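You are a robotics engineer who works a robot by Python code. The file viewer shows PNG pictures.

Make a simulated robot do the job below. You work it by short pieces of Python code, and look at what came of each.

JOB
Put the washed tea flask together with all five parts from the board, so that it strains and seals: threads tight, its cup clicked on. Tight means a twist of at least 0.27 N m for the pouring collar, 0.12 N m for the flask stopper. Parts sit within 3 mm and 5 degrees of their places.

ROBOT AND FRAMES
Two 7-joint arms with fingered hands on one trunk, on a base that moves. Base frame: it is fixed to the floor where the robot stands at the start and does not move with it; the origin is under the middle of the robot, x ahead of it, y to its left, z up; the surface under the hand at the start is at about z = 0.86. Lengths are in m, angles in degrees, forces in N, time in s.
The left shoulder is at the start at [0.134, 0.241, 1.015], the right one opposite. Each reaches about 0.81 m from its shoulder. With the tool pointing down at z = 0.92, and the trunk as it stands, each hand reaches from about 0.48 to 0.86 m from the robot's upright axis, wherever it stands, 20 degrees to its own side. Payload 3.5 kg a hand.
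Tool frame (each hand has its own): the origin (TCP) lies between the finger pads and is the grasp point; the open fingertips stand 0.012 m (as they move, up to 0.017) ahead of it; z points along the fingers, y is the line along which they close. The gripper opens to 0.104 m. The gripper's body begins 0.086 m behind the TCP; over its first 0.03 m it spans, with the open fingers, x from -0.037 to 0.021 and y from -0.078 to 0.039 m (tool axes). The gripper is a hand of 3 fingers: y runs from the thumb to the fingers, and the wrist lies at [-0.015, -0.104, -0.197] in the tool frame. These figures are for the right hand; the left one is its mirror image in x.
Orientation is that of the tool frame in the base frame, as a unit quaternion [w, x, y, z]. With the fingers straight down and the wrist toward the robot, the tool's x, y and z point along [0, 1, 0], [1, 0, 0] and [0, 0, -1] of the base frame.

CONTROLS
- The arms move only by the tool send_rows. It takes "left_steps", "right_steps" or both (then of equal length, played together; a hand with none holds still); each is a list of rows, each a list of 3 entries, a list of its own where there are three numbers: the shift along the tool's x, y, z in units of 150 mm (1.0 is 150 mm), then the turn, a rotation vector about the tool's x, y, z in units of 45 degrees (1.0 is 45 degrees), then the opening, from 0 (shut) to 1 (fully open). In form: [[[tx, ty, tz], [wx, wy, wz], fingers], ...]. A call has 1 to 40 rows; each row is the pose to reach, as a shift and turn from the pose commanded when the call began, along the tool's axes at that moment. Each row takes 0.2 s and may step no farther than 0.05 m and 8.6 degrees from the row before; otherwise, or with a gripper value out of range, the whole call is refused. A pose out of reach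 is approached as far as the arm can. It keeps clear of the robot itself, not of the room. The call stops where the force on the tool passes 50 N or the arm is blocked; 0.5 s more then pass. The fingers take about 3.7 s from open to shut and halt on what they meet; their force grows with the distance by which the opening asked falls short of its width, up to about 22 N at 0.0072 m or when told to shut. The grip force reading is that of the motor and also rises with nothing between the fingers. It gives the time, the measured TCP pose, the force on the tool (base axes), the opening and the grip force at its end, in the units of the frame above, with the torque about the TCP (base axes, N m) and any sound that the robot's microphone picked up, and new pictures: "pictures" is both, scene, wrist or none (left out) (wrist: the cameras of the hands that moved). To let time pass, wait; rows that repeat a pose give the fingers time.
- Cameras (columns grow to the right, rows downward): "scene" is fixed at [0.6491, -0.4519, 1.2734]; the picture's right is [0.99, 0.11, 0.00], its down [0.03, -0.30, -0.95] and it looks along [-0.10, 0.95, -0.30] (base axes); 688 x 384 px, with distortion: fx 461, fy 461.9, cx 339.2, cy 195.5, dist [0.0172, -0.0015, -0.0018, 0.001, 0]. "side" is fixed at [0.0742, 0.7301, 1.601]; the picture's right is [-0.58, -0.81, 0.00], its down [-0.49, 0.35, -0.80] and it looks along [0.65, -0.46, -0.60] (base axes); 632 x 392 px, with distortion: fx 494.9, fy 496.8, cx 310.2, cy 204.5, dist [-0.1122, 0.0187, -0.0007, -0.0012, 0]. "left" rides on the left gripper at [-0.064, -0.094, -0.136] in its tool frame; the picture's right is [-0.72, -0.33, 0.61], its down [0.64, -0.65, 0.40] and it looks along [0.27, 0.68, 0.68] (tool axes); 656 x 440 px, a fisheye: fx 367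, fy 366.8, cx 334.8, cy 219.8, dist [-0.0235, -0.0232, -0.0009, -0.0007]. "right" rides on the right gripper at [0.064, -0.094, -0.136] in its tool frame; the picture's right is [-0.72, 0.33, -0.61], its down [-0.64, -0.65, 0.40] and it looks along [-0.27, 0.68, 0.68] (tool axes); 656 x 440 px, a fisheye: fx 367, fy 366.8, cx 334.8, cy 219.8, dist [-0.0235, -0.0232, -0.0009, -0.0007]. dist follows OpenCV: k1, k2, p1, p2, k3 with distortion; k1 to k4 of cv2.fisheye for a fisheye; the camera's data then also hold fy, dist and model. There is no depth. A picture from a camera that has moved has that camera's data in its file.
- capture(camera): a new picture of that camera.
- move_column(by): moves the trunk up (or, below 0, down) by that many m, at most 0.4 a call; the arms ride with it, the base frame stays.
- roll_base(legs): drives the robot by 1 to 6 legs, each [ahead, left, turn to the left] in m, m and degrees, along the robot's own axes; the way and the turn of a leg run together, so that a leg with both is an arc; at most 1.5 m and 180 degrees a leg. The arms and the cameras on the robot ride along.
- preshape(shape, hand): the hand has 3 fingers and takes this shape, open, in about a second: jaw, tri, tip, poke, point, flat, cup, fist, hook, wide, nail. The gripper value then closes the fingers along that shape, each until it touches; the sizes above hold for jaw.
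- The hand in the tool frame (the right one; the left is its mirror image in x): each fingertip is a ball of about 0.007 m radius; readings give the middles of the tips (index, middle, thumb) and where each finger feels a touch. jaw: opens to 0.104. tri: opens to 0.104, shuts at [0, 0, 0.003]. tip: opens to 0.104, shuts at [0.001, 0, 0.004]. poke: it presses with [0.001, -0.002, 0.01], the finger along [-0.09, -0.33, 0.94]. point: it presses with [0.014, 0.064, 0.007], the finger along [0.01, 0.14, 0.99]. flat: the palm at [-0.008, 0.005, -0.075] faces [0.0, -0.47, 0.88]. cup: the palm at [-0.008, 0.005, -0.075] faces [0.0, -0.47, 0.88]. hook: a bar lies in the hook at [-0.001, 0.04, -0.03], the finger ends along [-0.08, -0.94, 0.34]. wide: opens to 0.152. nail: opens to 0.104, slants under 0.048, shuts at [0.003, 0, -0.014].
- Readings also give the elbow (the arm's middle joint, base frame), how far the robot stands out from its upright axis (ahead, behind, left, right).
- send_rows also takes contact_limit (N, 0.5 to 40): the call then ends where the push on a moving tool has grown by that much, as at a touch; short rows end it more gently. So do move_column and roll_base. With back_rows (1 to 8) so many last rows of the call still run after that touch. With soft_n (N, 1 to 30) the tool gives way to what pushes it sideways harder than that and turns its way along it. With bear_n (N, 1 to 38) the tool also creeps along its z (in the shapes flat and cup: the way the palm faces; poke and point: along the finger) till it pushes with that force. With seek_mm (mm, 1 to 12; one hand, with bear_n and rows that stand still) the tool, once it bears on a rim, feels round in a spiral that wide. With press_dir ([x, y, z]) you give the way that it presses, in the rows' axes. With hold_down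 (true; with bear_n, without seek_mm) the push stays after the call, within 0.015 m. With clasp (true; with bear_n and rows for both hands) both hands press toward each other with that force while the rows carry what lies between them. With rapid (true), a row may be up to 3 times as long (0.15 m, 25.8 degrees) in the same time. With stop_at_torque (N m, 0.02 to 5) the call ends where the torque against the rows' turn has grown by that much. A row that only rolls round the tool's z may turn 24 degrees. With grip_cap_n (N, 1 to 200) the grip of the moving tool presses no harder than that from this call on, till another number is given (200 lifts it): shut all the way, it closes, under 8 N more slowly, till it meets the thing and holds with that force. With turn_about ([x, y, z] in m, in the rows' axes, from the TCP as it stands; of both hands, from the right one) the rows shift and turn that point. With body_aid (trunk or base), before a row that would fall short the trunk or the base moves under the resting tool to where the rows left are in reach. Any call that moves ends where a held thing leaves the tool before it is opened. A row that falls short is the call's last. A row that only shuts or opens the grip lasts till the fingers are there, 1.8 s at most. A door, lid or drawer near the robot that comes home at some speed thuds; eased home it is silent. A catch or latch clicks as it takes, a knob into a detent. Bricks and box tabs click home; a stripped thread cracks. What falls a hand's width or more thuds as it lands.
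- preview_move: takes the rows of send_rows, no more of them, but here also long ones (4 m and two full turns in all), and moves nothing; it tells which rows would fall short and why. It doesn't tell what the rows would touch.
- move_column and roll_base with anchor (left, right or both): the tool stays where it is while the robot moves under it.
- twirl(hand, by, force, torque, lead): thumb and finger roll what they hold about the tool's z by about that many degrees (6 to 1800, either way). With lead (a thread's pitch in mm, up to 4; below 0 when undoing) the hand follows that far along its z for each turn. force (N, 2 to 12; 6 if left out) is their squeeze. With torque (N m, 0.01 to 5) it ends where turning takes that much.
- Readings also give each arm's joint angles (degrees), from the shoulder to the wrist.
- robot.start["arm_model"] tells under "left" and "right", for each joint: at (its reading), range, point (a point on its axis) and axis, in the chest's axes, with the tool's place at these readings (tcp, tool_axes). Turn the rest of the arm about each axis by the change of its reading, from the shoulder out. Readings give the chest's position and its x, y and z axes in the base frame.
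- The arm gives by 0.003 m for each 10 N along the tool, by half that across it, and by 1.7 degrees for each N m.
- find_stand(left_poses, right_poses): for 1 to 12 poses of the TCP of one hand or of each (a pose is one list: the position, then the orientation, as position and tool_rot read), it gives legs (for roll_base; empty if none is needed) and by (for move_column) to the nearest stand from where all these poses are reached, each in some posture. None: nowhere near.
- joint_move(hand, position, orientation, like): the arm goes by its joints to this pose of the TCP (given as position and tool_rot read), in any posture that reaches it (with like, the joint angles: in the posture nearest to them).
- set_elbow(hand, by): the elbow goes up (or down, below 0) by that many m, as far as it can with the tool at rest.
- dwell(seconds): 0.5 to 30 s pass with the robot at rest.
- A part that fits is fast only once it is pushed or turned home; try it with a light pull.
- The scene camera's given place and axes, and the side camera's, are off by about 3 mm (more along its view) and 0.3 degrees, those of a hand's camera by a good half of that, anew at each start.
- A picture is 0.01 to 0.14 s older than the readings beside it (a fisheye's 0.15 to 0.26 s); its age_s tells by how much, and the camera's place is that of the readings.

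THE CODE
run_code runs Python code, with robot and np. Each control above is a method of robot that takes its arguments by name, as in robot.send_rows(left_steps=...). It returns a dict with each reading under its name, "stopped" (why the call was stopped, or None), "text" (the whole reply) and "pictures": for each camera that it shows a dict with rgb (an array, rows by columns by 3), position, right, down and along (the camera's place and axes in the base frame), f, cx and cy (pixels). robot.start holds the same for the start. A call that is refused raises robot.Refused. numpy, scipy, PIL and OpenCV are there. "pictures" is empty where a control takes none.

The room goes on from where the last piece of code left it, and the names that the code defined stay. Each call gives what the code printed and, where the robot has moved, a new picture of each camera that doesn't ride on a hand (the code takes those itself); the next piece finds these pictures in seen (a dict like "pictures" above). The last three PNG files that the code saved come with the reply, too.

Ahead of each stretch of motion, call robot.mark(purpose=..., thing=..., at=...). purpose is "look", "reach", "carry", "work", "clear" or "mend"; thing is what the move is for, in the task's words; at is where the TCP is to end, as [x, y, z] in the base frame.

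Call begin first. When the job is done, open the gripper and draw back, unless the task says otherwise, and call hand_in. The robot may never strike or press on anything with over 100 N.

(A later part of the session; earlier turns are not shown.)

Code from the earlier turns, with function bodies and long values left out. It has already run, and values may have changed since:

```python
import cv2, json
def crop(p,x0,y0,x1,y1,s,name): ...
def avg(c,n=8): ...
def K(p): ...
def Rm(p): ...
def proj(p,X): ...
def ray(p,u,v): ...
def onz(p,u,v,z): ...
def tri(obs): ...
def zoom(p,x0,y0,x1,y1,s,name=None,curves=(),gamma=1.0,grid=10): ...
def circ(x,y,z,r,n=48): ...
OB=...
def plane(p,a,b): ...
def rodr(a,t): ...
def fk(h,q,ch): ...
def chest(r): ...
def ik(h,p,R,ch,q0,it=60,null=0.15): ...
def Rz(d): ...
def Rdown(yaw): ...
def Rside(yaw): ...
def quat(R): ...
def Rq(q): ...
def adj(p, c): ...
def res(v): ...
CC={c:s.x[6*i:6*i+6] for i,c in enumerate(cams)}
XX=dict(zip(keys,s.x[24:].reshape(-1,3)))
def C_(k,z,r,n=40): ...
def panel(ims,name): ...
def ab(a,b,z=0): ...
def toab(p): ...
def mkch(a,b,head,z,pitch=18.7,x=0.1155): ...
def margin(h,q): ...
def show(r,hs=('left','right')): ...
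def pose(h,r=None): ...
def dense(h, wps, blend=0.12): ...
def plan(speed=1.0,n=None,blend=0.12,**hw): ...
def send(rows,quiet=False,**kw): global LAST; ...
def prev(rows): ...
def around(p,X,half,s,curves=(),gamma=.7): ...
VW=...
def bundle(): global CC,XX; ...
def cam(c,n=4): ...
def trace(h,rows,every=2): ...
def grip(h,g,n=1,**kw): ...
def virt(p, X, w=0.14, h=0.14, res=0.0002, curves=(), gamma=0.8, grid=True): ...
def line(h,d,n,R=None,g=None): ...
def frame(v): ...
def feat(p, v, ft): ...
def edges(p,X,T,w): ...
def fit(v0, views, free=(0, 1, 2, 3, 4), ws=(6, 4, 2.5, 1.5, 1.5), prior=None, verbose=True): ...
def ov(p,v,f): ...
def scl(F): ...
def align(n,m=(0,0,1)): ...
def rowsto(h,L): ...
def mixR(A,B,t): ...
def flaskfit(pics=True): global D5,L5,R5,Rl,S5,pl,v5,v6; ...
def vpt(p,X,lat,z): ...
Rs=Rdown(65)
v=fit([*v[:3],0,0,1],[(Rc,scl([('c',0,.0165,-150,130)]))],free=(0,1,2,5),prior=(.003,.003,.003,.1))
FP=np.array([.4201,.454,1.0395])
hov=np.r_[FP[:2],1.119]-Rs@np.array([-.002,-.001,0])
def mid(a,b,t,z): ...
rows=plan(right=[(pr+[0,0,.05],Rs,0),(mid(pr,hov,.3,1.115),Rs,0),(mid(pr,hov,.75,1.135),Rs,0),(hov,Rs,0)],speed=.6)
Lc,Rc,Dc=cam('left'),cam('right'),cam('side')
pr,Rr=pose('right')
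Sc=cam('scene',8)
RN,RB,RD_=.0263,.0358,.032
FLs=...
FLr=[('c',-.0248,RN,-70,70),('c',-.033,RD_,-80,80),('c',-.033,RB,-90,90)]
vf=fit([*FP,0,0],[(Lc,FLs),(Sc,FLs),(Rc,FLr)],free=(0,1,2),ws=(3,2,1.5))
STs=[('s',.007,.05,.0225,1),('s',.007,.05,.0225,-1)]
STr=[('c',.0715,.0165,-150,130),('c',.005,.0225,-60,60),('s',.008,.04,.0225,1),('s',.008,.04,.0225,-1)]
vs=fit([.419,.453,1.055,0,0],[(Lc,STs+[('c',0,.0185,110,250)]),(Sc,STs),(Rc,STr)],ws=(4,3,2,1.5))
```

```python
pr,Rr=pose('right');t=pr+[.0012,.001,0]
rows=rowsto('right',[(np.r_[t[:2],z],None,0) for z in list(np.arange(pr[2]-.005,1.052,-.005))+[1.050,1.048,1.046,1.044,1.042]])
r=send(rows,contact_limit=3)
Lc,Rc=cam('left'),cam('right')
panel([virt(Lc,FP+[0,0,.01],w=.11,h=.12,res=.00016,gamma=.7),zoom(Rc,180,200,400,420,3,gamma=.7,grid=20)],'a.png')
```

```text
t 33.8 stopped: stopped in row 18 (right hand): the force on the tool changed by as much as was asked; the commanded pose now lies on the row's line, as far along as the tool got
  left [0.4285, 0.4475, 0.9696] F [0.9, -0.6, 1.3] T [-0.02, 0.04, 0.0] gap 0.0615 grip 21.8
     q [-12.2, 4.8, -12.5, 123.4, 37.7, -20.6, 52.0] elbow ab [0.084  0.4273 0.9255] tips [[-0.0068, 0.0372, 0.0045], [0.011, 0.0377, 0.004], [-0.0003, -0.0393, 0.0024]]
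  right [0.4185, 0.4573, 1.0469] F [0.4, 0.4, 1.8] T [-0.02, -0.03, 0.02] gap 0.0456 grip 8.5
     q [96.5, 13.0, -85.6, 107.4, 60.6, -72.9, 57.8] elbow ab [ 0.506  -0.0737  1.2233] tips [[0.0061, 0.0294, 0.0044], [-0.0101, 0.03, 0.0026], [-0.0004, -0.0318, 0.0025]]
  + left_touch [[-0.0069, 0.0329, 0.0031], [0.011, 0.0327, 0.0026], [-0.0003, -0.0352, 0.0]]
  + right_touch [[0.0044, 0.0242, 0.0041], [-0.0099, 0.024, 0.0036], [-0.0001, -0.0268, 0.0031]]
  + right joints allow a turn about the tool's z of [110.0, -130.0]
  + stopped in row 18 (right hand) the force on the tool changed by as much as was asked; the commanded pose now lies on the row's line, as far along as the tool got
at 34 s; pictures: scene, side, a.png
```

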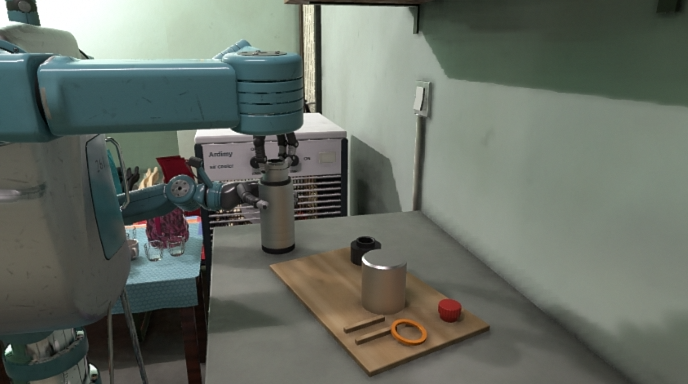

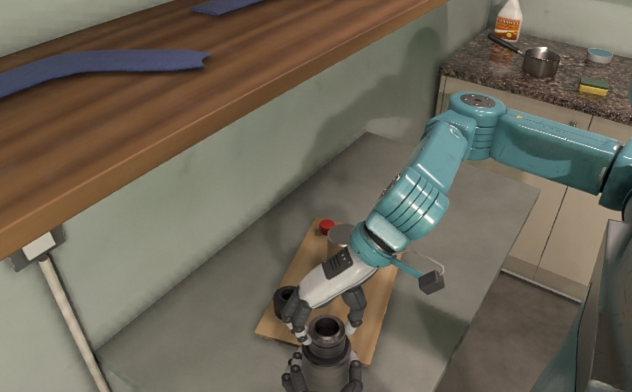

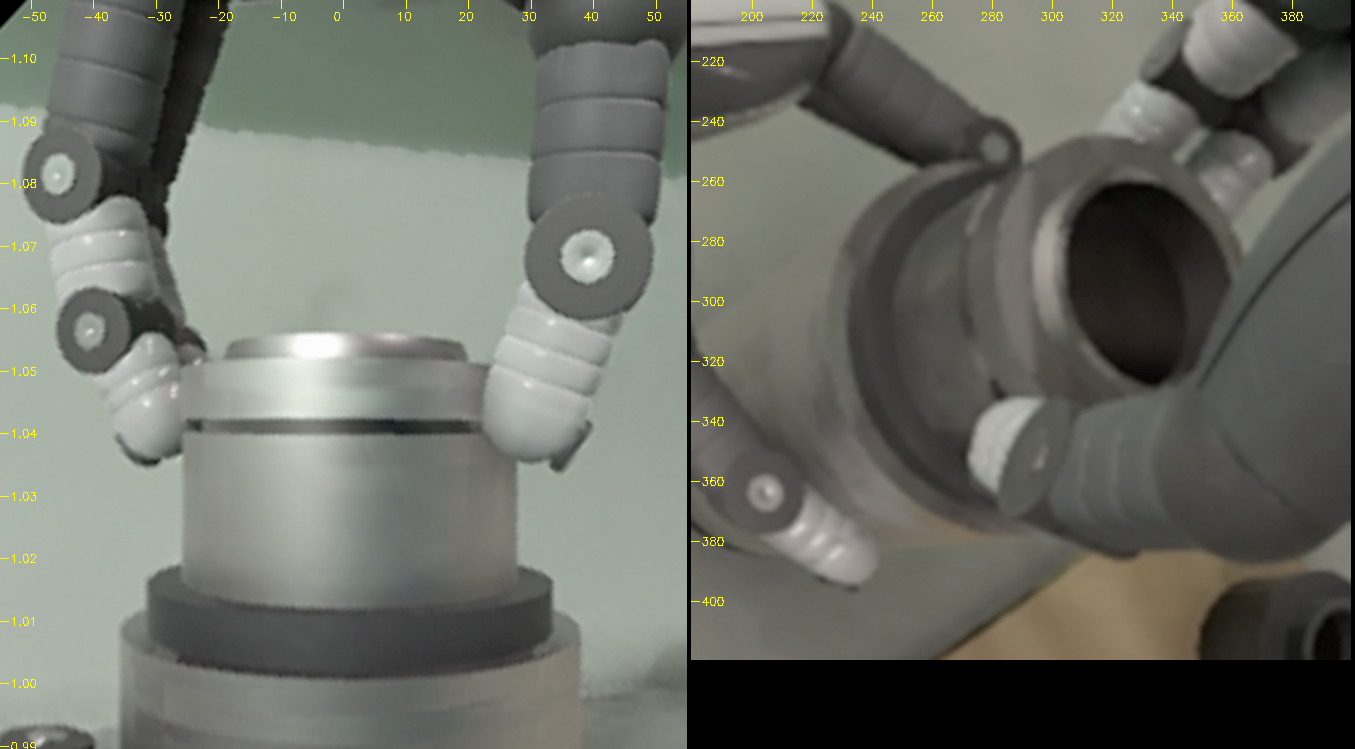

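```python
robot.mark(purpose='clear',thing='tea strainer',at=[.4185,.457,1.08])
r=grip('right',.6)
Lc,Rc=cam('left'),cam('right')
panel([virt(Lc,FP+[0,0,.01],w=.11,h=.12,res=.00016,gamma=.7),zoom(Rc,180,200,400,420,3,gamma=.7,grid=20)],'a.png')
# ring: compare an orange mask with a drawn annulus
def orange(p):
    a=p['rgb'].astype(float);return (a[...,0]-a[...,2])/(a.sum(2)+1)
def ringmask(p,v,box,ss=6):
    o,n=frame(v);ro,ri,th=v[5:8];e1=np.cross(n,[0,1,0]);e1/=np.linalg.norm(e1);e2=np.cross(n,e1);t=np.linspace(0,2*np.pi,90)[:,None]
    U=np.cos(t)*e1+np.sin(t)*e2;x0,y0,x1,y1=box
    def px(X): return np.round(((proj(p,X)-[x0,y0]+.5)*ss-.5)*16).astype(np.int32)
    def fill(P_):
        m=np.zeros(((y1-y0)*ss,(x1-x0)*ss),np.uint8);cv2.fillConvexPoly(m,cv2.convexHull(P_),255,cv2.LINE_AA,4);return m/255.
    m=fill(np.vstack([px(o+ro*U+n*th/2),px(o+ro*U-n*th/2)]))*(1-np.minimum(fill(px(o+ri*U+n*th/2)),fill(px(o+ri*U-n*th/2))))
    return cv2.resize(m,(x1-x0,y1-y0),interpolation=cv2.INTER_AREA)
def RG(v):
    ro,ri,th=v[5:8];return [('c',th/2,ro,95,265),('c',-th/2,ro,-85,85),('c',th/2,ri,-75,75),('c',-th/2,ri,110,250)]
def orimg(p):
    q={k:x for k,x in p.items() if k!='sm'};o=np.clip(orange(p)*400,0,255);q['rgb']=np.dstack([o,o,o]).astype(np.uint8);return q
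RV=[adj(VW[k][1],CC[VW[k][0]]) for k in ('scene','left','right','r2')]
vr=fit([.6887,.1435,.877,.14,-.05,.026,.020,.004],[(orimg(p),RG) for p in RV],free=range(8),ws=(5,4,4,4))
panel([around(p,vr[:3],24,8,ov(p,vr,RG)) for p in RV],'b.png')
print('rib ends',[onz(RV[0],u,v,.8745) for u,v in [(355,338.5),(357,341),(343.3,327),(345.6,329.3),(381.7,314),(384.2,316.3)]])
```

```text
t 35.1 stopped: None
  left [0.4285, 0.4476, 0.9697] F [0.8, 0.3, 0.8] T [-0.01, 0.01, -0.02] gap 0.0615 grip 21.6
     q [-12.2, 4.8, -12.5, 123.4, 37.7, -20.6, 52.0] elbow ab [0.086  0.4285 0.9274] tips [[-0.0067, 0.0368, 0.0041], [0.0107, 0.0371, 0.004], [-0.0003, -0.0393, 0.0024]]
  right [0.4186, 0.4574, 1.0465] F [0.2, -0.5, 0.2] T [-0.01, 0.03, 0.02] gap 0.0598 grip 0.0
     q [96.5, 13.0, -85.7, 107.4, 60.5, -72.9, 57.8] elbow ab [ 0.506  -0.0737  1.2233] tips [[0.0061, 0.0379, 0.0044], [-0.0118, 0.0379, 0.0042], [-0.0004, -0.0395, 0.0028]]
  + left_mean force [0.08, 0.1, 1.09]
  + left_touch [[-0.0064, 0.033, 0.0023], [0.0107, 0.0331, 0.0023], [0.0008, -0.036, 0.0001]]
  + right_mean force [0.02, 0.22, 0.27]
  + right joints allow a turn about the tool's z of [110.0, -130.0]
fit [ 0.6884  0.1435  0.8769  0.1588 -0.0984  0.0265  0.0188  0.0027] tilt 10.7 deg med res [0.2, 0.44, 0.25, 0.25]
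rib ends [array([0.6119, 0.1202, 0.8745]), array([0.6151, 0.1146, 0.8745]), array([0.5924, 0.1471, 0.8745]), array([0.5964, 0.1415, 0.8745]), array([0.6491, 0.1888, 0.8745]), array([0.6531, 0.1826, 0.8745])]
at 35 s; pictures: scene, side, a.png, b.png
```

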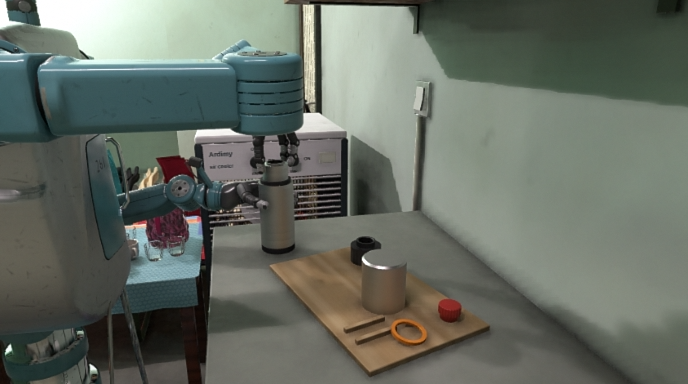

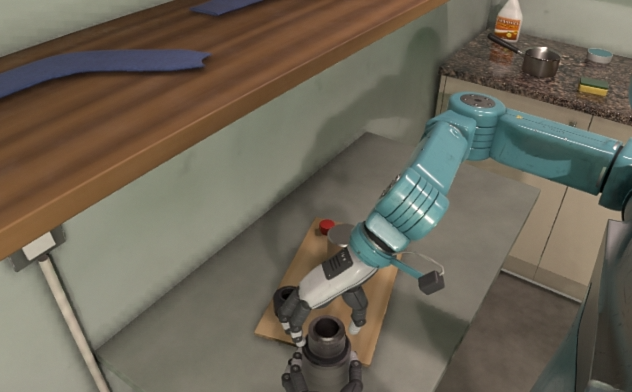

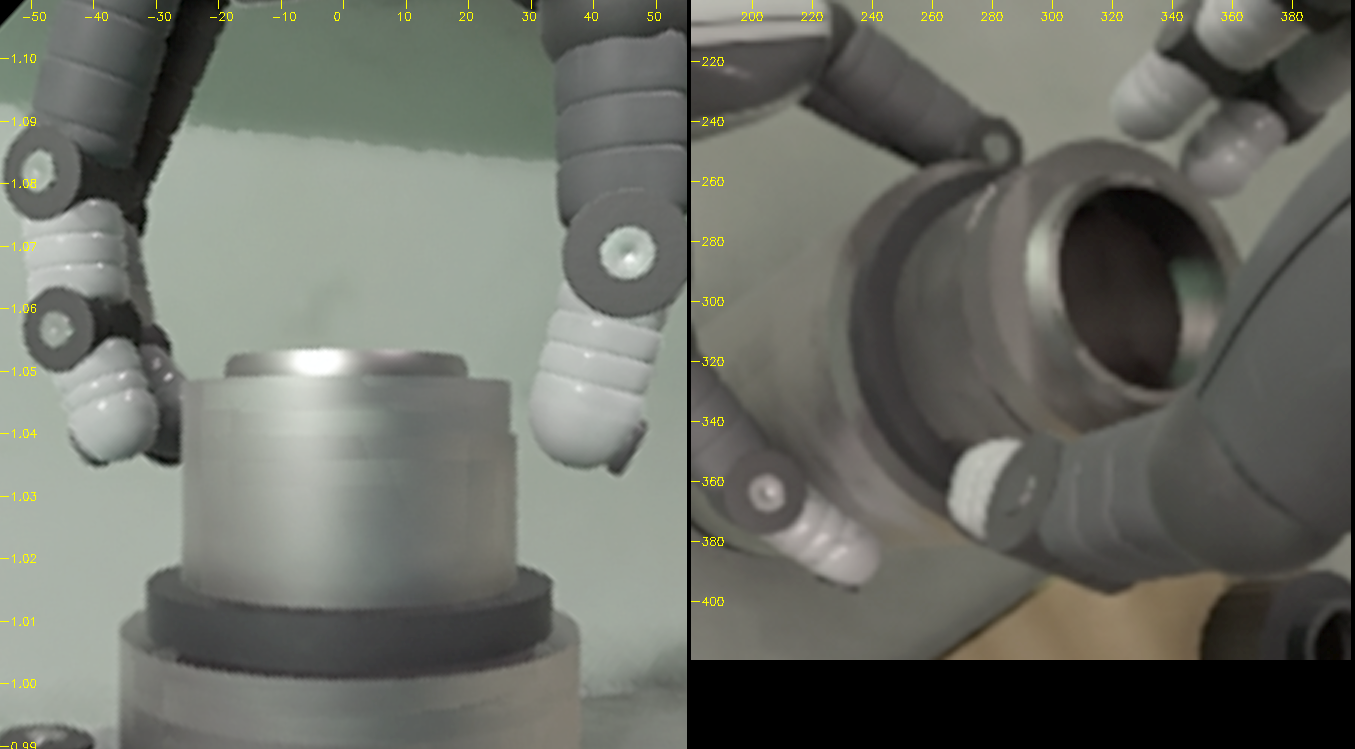

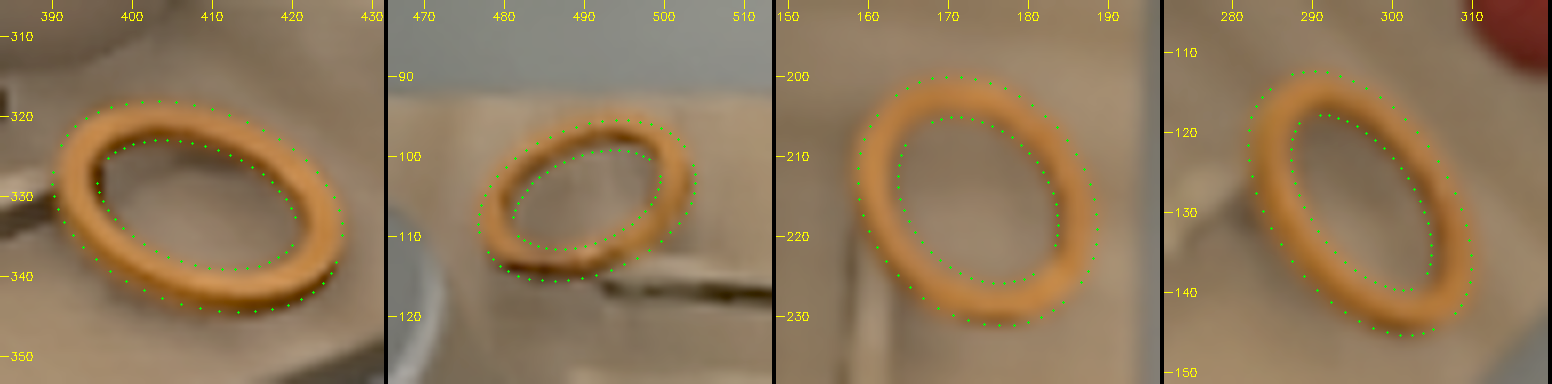

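```python
Rg=Rdown(58);pr,Rr=pose('right')
gr=np.r_[vr[:2],.897]-Rg@np.array([-.002,-.001,0])
robot.mark(purpose='reach',thing='sealing ring',at=[*gr[:2],.881])
rows=plan(right=[(pr+[0,0,.04],None,.6),(mid(pr,gr,.15,1.10),None,.61),(mid(pr,gr,.9,1.03),Rg,.62),(mid(pr,gr,1,.98),Rg,.62),(gr,Rg,.62)],speed=.8)
trace('right',rows,2)
r=send(rows)
Rc,Sc=cam('right',6),cam('scene')
v=fit(vr,[(orimg(Rc),RG)],free=range(8),ws=(6,5,4,3),prior=(.003,.003,.0005,.1,.1,.002,.002,.002))
pr,Rr=pose('right');print(Rr.T@(v[:3]-pr))
panel([zoom(Rc,200,180,440,420,4,gamma=.7,grid=20,curves=ov(Rc,v,RG)),around(Sc,v[:3],50,6)],'a.png')
```

```text
0 [0.5478 0.2905 1.0502] [ 97.  13. -85. 107.  61. -73.  57.] 0.000 el [ 0.5049 -0.0731  1.2238] wr [0.4858 0.2051 1.2475]
2 [0.5481 0.2897 1.0753] [ 99.  13. -83. 106.  65. -75.  56.] 0.000 el [ 0.5044 -0.0726  1.2372] wr [0.4861 0.2044 1.2726]
4 [0.5616 0.2547 1.0949] [101.  19. -80. 109.  69. -75.  52.] 0.000 el [ 0.501  -0.1064  1.2446] wr [0.4997 0.1694 1.2921]
6 [0.5822 0.2014 1.0924] [ 99.  29. -79. 112.  70. -74.  46.] 0.000 el [ 0.49   -0.1564  1.2371] wr [0.5191 0.117  1.2896]
8 [0.6028 0.1482 1.0794] [ 96.  38. -79. 114.  71. -71.  40.] 0.000 el [ 0.4717 -0.2017  1.2244] wr [0.5376 0.0653 1.2767]
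10 [0.6233 0.0949 1.0665] [ 93.  46. -78. 114.  73. -68.  33.] 0.000 el [ 0.4485 -0.2397  1.2134] wr [0.5563 0.0136 1.2638]
12 [0.6439 0.0416 1.0535] [ 90.  53. -76. 111.  75. -65.  24.] 0.000 el [ 0.424  -0.2692  1.2047] wr [ 0.5749 -0.0381  1.2508]
14 [ 0.6645 -0.0116  1.0406] [ 87.  59. -75. 107.  79. -62.  14.] 0.000 el [ 0.4022 -0.29    1.1983] wr [ 0.5936 -0.0896  1.2379]
16 [ 0.6837 -0.0612  1.0213] [ 84.  63. -73. 100.  83. -59.   4.] 0.000 el [ 0.3865 -0.3022  1.1911] wr [ 0.6113 -0.1379  1.2186]
18 [ 0.6956 -0.0922  0.975 ] [ 77.  63. -73.  94.  84. -53.  -4.] 0.000 el [ 0.379  -0.3054  1.175 ] wr [ 0.6233 -0.1688  1.1723]
20 [ 0.6962 -0.0936  0.926 ] [ 71.  62. -73.  92.  82. -48.  -6.] 0.000 el [ 0.3788 -0.3013  1.1561] wr [ 0.6238 -0.1702  1.1233]
22 [ 0.6962 -0.0936  0.9006] [ 68.  61. -73.  90.  81. -45.  -7.] 0.000 el [ 0.379  -0.2977  1.1444] wr [ 0.6238 -0.1702  1.0979]
23 [ 0.6962 -0.0936  0.897 ] [ 67.  61. -72.  89.  80. -45.  -7.] 0.000 el [ 0.3788 -0.297   1.1417] wr [ 0.6238 -0.1702  1.0943]
t 40.3 stopped: None
  left [0.4287, 0.4476, 0.9698] F [0.3, 0.4, -0.3] T [-0.01, -0.01, -0.02] gap 0.0618 grip 22.2
     q [-12.1, 4.8, -12.5, 123.5, 37.7, -20.6, 52.0] elbow ab [0.0841 0.4272 0.923 ] tips [[-0.0056, 0.0357, 0.0053], [0.0111, 0.0367, 0.0028], [-0.0003, -0.0393, 0.0024]]
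  right [0.6861, 0.1446, 0.897] F [0.9, 0.1, -0.5] T [0.0, 0.01, -0.01] gap 0.0619 grip 0.1
     q [74.2, 61.8, -82.6, 89.9, 83.7, -40.7, -6.8] elbow ab [ 0.3809 -0.2994  1.1615] tips [[0.0054, 0.0389, 0.0045], [-0.0114, 0.0384, 0.004], [0.0, -0.0401, 0.0037]]
  + left_touch [[-0.0056, 0.0326, 0.003], [0.0111, 0.0336, 0.002], [0.0001, -0.035, 0.0006]]
  + right joints allow a turn about the tool's z of [180.0, -80.0]
fit [ 0.6885  0.1438  0.877   0.1102 -0.0785  0.0251  0.0199  0.0067] tilt 7.8 deg med res [0.33]
[-0.0025  0.0006  0.02  ]
at 40 s; pictures: scene, side, a.png
```

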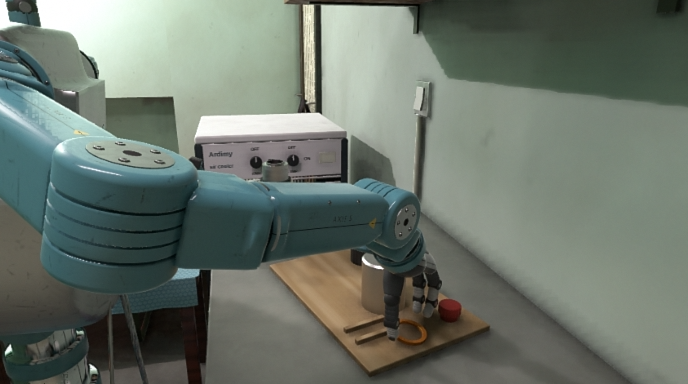

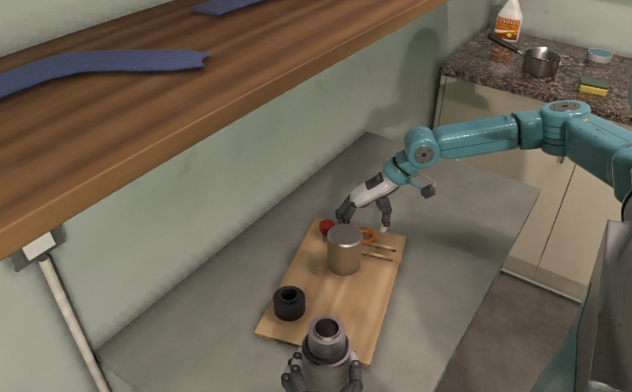

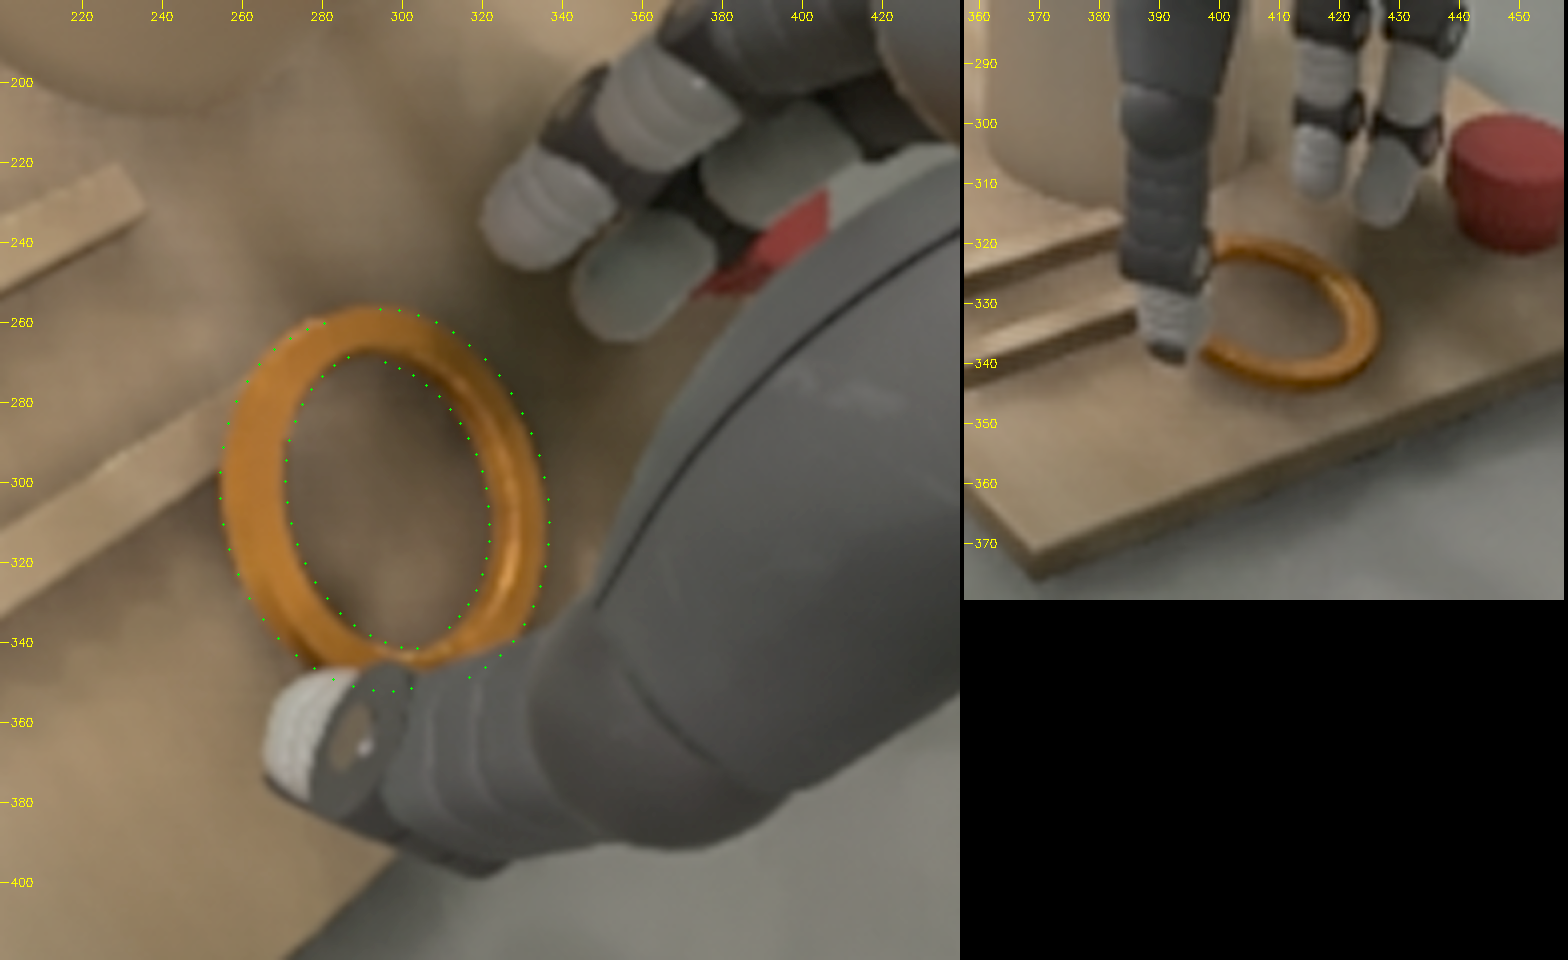

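```python
t=pr+Rr@[0,.001,0]
r=send(rowsto('right',[(np.r_[t[:2],z],None,.6) for z in [.892,.888,.885,.883,.8815,.880,.8785,.877]]),contact_limit=2)
Rc,Sc=cam('right'),cam('scene')
panel([zoom(Rc,220,200,420,400,4,gamma=.7,grid=20),around(Sc,v[:3],35,10)],'a.png')
```

```text
t 42.4 stopped: stopped in row 8 (right hand): the force on the tool changed by as much as was asked; the commanded pose now lies on the row's line, as far along as the tool got
  left [0.4286, 0.4476, 0.9698] F [0.2, -0.2, 0.0] T [0.03, -0.02, 0.0] gap 0.0618 grip 21.5
     q [-12.1, 4.8, -12.5, 123.5, 37.6, -20.6, 52.0] elbow ab [0.0873 0.431  0.9237] tips [[-0.0056, 0.0357, 0.0053], [0.0111, 0.0367, 0.0028], [-0.0003, -0.0393, 0.0024]]
  right [0.6873, 0.1457, 0.8816] F [-0.3, -0.8, 1.7] T [0.03, -0.03, 0.0] gap 0.0609 grip 0.0
     q [72.4, 60.8, -82.7, 88.3, 83.3, -38.9, -7.5] elbow ab [ 0.3814 -0.295   1.1534] tips [[0.0054, 0.0389, 0.0045], [-0.0105, 0.038, 0.0039], [0.0001, -0.0388, 0.0033]]
  + left_touch [[-0.0054, 0.0332, 0.0033], [0.0112, 0.0332, 0.002], [0.0004, -0.0345, -0.0002]]
  + right_touch [None, [-0.0095, 0.0367, 0.0111], None]
  + right joints allow a turn about the tool's z of [170.0, -70.0]
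  + stopped in row 8 (right hand) the force on the tool changed by as much as was asked; the commanded pose now lies on the row's line, as far along as the tool got
at 42 s; pictures: scene, side, a.png
```

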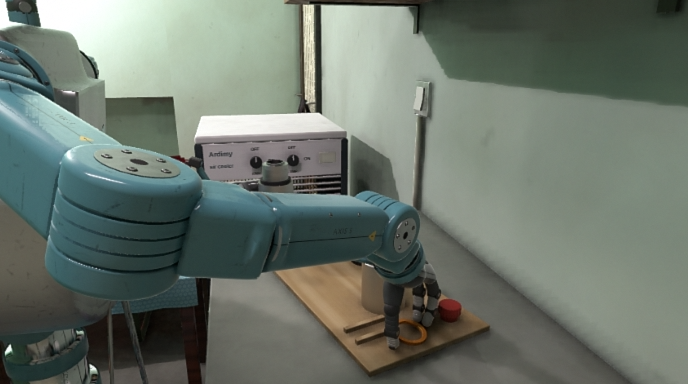

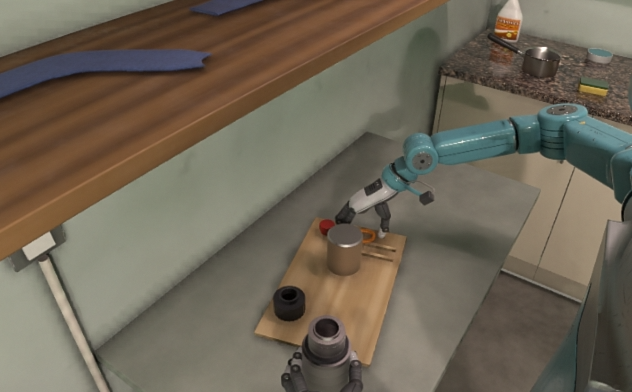

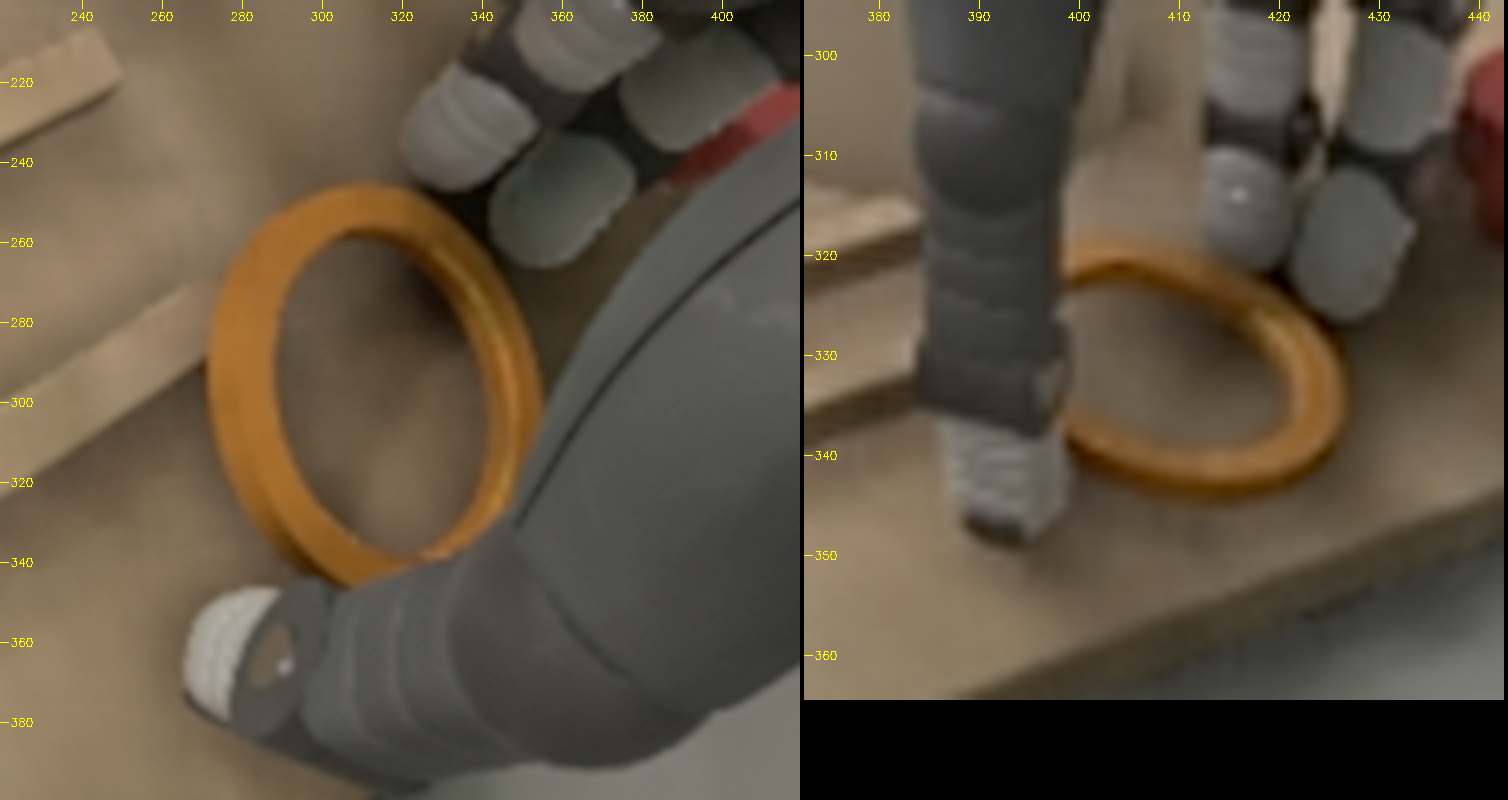

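```python
r=grip('right',0.0,1,grip_cap_n=5)
if r['right_finger_force']<3.5: r=grip('right',0.0,1)
Rc,Sc,Lc=cam('right'),cam('scene'),cam('left')
panel([zoom(Rc,220,200,420,400,4,gamma=.7,grid=20),around(Sc,v[:3],35,10)],'a.png')
panel([virt(Lc,FP+[0,0,-.01],w=.11,h=.12,res=.00016,gamma=.7)],'b.png')
fit(vf,[(Lc,FLs)],ws=(4,3,2,1.5))
```

```text
t 43.9 stopped: None
  left [0.4286, 0.4476, 0.9698] F [0.6, 0.0, 0.1] T [0.0, -0.04, -0.01] gap 0.0618 grip 21.8
     q [-12.1, 4.8, -12.5, 123.5, 37.7, -20.6, 52.0] elbow ab [0.0873 0.431  0.9237] tips [[-0.0056, 0.0357, 0.0053], [0.0111, 0.0367, 0.0028], [-0.0003, -0.0393, 0.0024]]
  right [0.6872, 0.1457, 0.8815] F [-1.3, 0.3, 1.3] T [0.02, -0.04, -0.02] gap 0.0466 grip 4.8
     q [72.4, 60.8, -82.7, 88.3, 83.3, -38.9, -7.5] elbow ab [ 0.3814 -0.295   1.1534] tips [[0.006, 0.0298, 0.0036], [-0.0103, 0.0291, 0.0041], [0.0006, -0.0316, 0.0029]]
  + left_mean force [0.62, 0.26, 0.06]
  + left_touch [[-0.0059, 0.0334, 0.0028], [0.0102, 0.0329, 0.0014], [0.0003, -0.0341, 0.0001]]
  + right_mean force [-0.14, 0.03, 1.91]
  + right_touch [[0.0048, 0.0242, 0.004], [-0.0088, 0.0255, 0.0079], [-0.0002, -0.0263, 0.0028]]
  + right joints allow a turn about the tool's z of [170.0, -70.0]
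fit [ 0.4204  0.4533  1.0402  0.0182 -0.0004] tilt 1.0 deg med res [0.18]
at 44 s; pictures: scene, side, a.png, b.png
```

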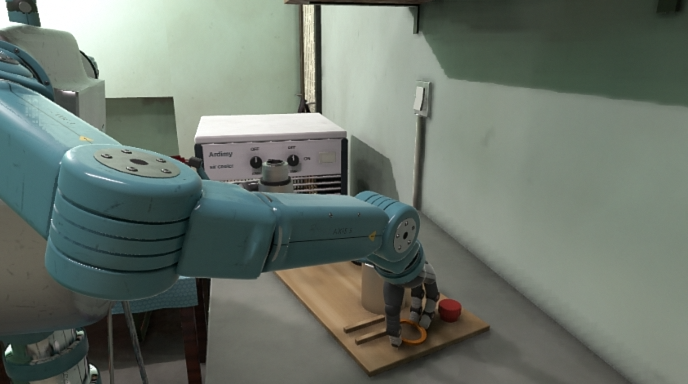

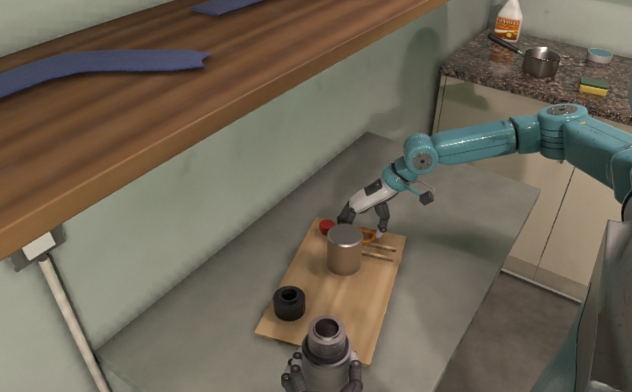

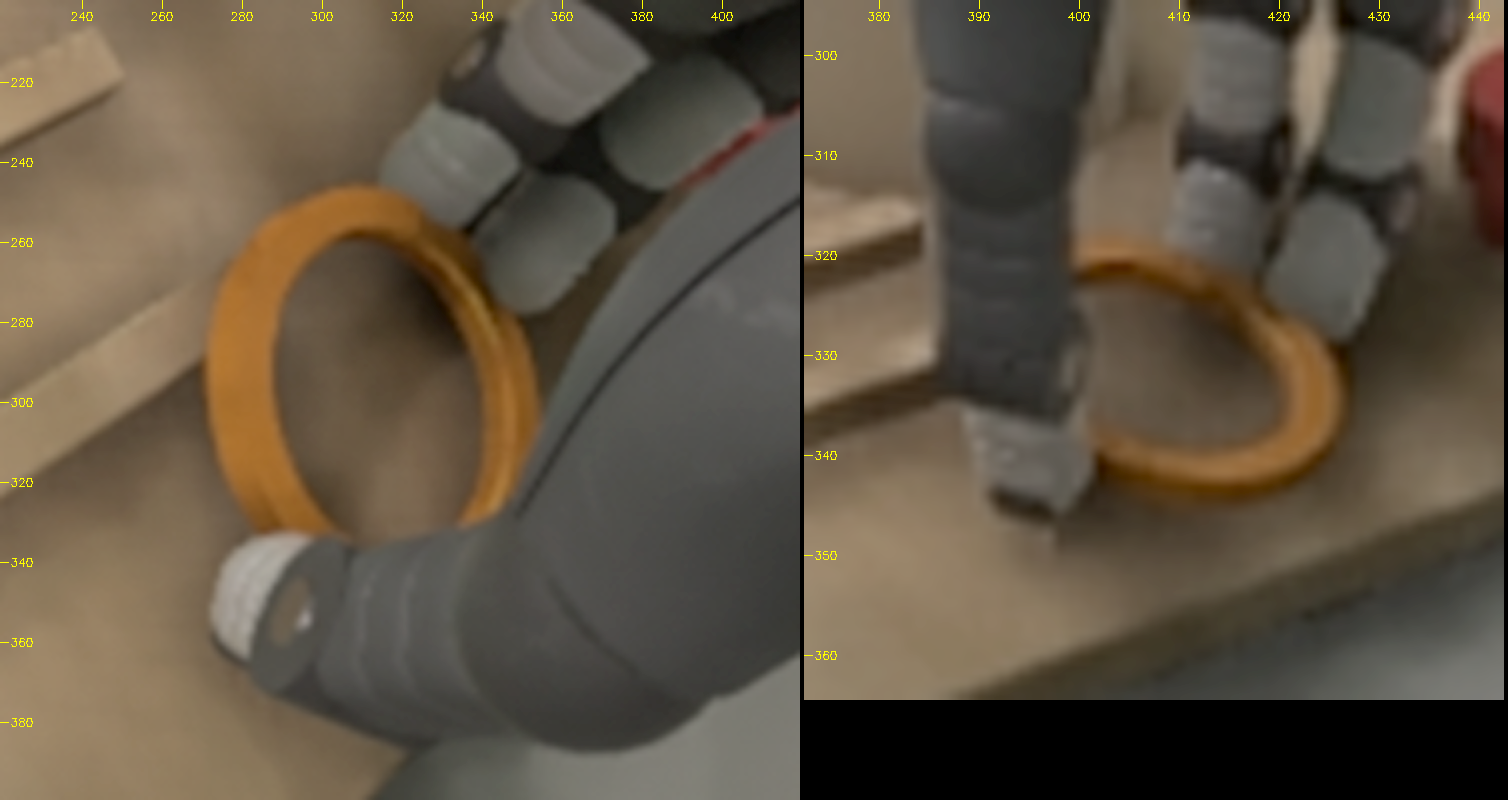

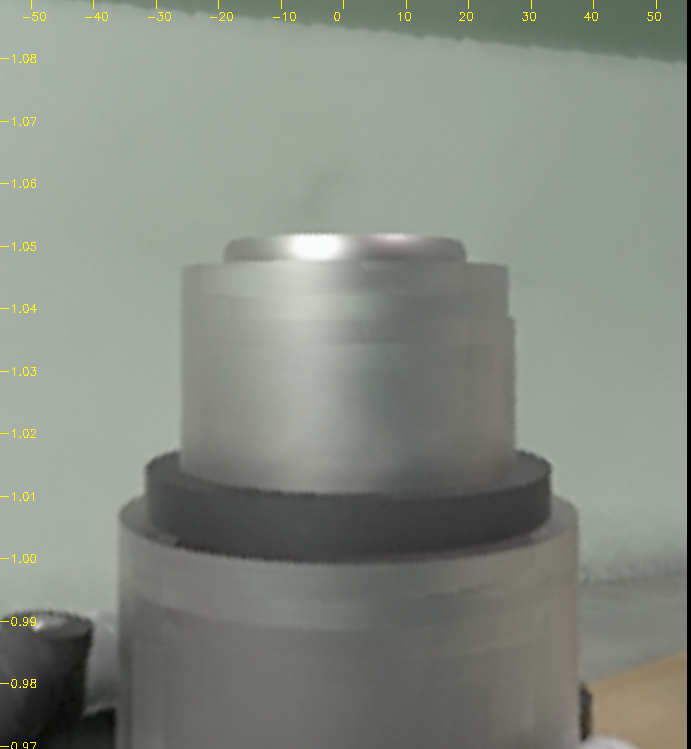

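```python
robot.mark(purpose='carry',thing='sealing ring',at=[.4186,.456,1.056])
pr,Rr=pose('right')
r=send(rowsto('right',[(pr+[0,0,d],None,0) for d in (.003,.009,.017,.025,.03)]))
Rc,Sc,Dc=cam('right'),cam('scene'),cam('side');pr,Rr=pose('right')
def RG2(v):
    ro,ri,th=v[5:8];return [('c',th/2,ro,170,265),('c',-th/2,ro,-85,45),('c',th/2,ri,-75,55),('c',-th/2,ri,125,250)]
def RG3(v):
    ro,ri,th=v[5:8];return [('c',th/2,ro,95,215),('c',-th/2,ro,-25,85),('c',th/2,ri,-35,75),('c',-th/2,ri,110,220)]
v=fit([*(pr+Rr@[-.002,-.001,.004]),.14,-.09,.0258,.0198,.005],[(orimg(Rc),RG2),(orimg(Sc),RG3)],free=range(8),ws=(6,5,4,3),prior=(.003,.003,.003,.2,.2,.001,.001,.001))
print(Rr.T@(v[:3]-pr),Rr.T@frame(v)[1])
panel([zoom(Rc,220,200,420,400,4,gamma=.7,grid=20,curves=ov(Rc,v,RG2)),around(Sc,v[:3],35,10,ov(Sc,v,RG3))],'a.png')
```

```text
t 45.3 stopped: None
  left [0.4285, 0.4477, 0.9697] F [0.3, 0.1, 0.2] T [-0.03, 0.0, 0.03] gap 0.0618 grip 21.8
     q [-12.2, 4.6, -12.4, 123.6, 37.5, -20.8, 52.1] elbow ab [0.0851 0.4262 0.9246] tips [[-0.0064, 0.037, 0.0057], [0.0099, 0.0378, 0.0041], [-0.0003, -0.0393, 0.0024]]
  right [0.6861, 0.1436, 0.9115] F [0.1, 0.4, 0.8] T [0.01, -0.02, 0.0] gap 0.0459 grip 4.7
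     q [75.0, 62.3, -81.1, 90.8, 83.7, -42.9, -6.3] elbow ab [ 0.3822 -0.3012  1.1654] tips [[0.006, 0.0298, 0.0036], [-0.0115, 0.0296, 0.0031], [0.0006, -0.0316, 0.0029]]
  + left_touch [[-0.0061, 0.0323, 0.0031], [0.0101, 0.0331, 0.0032], [-0.0006, -0.0353, 0.0]]
  + right_touch [[0.0049, 0.0249, 0.004], [-0.0092, 0.0241, 0.0053], [-0.0001, -0.026, 0.0029]]
  + right joints allow a turn about the tool's z of [180.0, -80.0]
fit [ 0.6884  0.1438  0.9056  0.2201 -0.0881  0.0276  0.0196  0.0029] tilt 13.6 deg med res [0.38, 0.31]
[-0.0019  0.0014  0.0059] [-0.2265  0.0424 -0.9731]
at 45 s; pictures: scene, side, a.png
```

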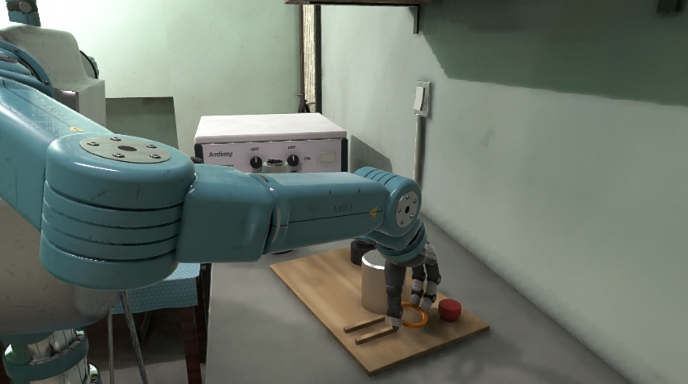

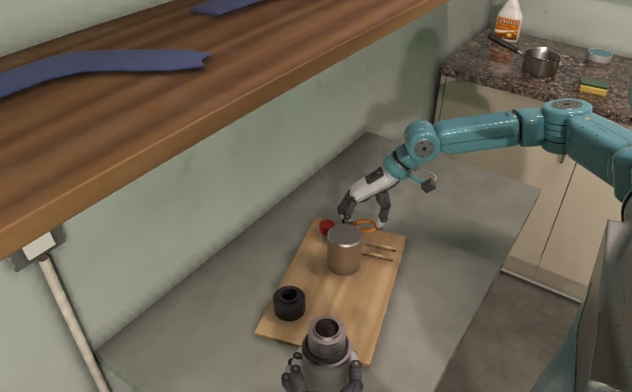

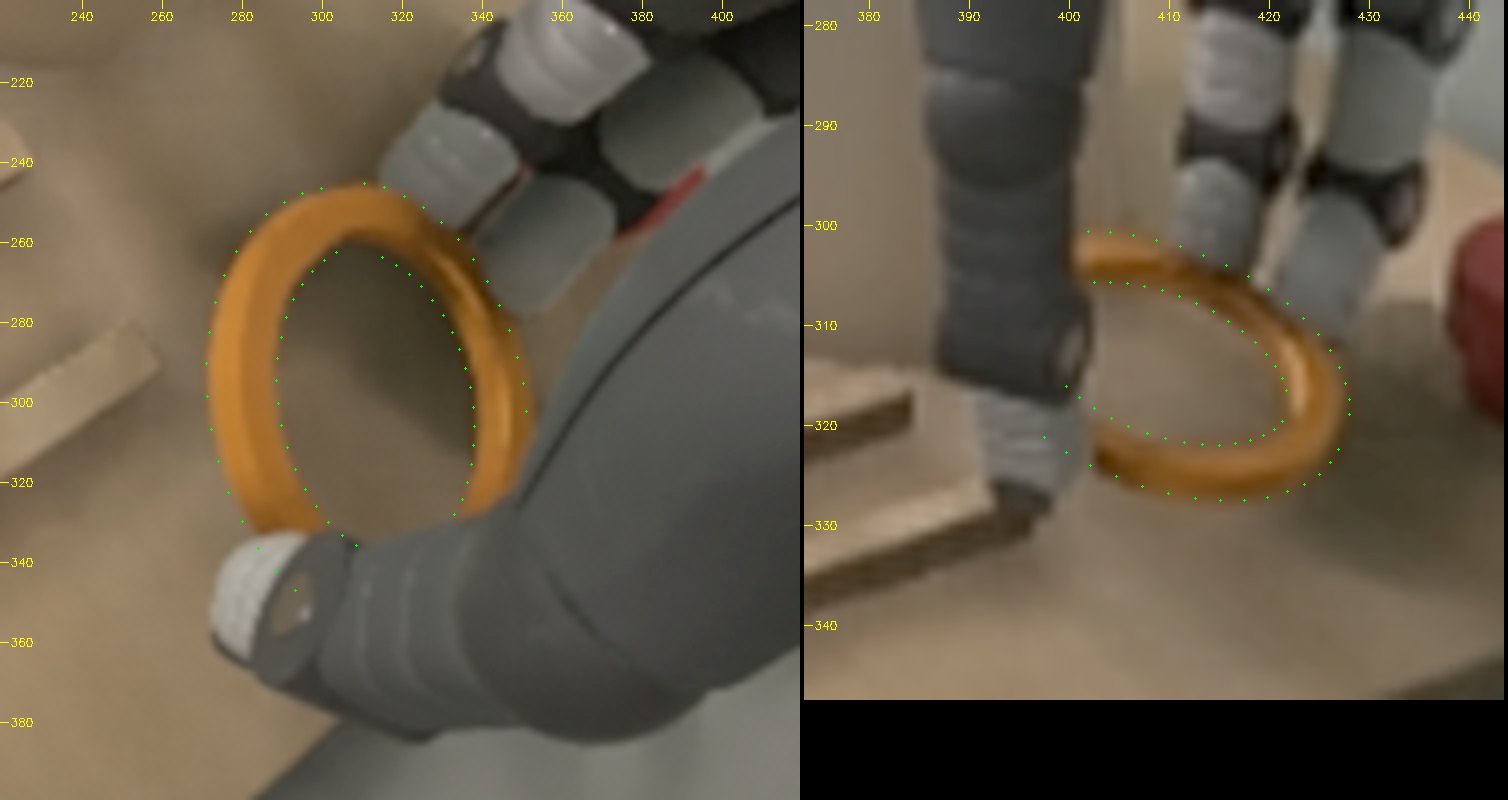

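```python
nt=np.array([-.21,.015,-.977]);ct=np.array([-.002,0,.005])
Rp=align(Rdown(65)@nt)@Rdown(65)
hov=np.array([.4203,.454,1.065])-Rp@ct
rows=plan(right=[(np.r_[pr[:2],.985],None,0),(mid(pr,hov,.12,1.035),None,0),(mid(pr,hov,.9,1.10),Rp,0),(hov,Rp,0)],speed=.6)
r=send(rows)
Lc,Rc,Dc,Sc=cam('left'),cam('right'),cam('side'),cam('scene')
pr,Rr=pose('right')
panel([virt(Lc,FP+[0,0,.02],w=.11,h=.10,res=.00014,gamma=.7),zoom(Rc,220,200,420,400,4,gamma=.7,grid=20)],'a.png')
panel([virt(Sc,FP+[0,0,.02],w=.11,h=.10,res=.00016,gamma=.7),around(Dc,FP+[0,0,.02],35,10)],'b.png')
```

```text
t 51.6 stopped: None
  left [0.4287, 0.4476, 0.9697] F [0.5, 0.0, -0.3] T [0.05, -0.07, -0.02] gap 0.0582 grip 21.8
     q [-12.1, 4.8, -12.6, 123.4, 37.7, -20.5, 51.9] elbow ab [0.0865 0.4267 0.9266] tips [[-0.0062, 0.0359, 0.0047], [0.0108, 0.0368, 0.0039], [-0.0003, -0.0393, 0.0024]]
  right [0.418, 0.4573, 1.0681] F [0.1, 0.5, 0.5] T [-0.02, -0.02, 0.0] gap 0.0462 grip 5.4
     q [100.1, 6.8, -85.3, 107.5, 56.2, -84.5, 57.7] elbow ab [ 0.5058 -0.0397  1.2412] tips [[0.006, 0.0298, 0.0036], [-0.011, 0.0288, 0.0045], [0.0006, -0.0316, 0.0029]]
  + left_touch [[-0.0058, 0.032, 0.0026], [0.0113, 0.034, 0.0024], [0.0005, -0.0346, 0.0003]]
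  + right_touch [[0.0041, 0.0255, 0.0038], [-0.0088, 0.0247, 0.0044], [0.0011, -0.0259, 0.0032]]
  + right joints allow a turn about the tool's z of [90.0, -130.0]
at 52 s; pictures: scene, side, a.png, b.png
```

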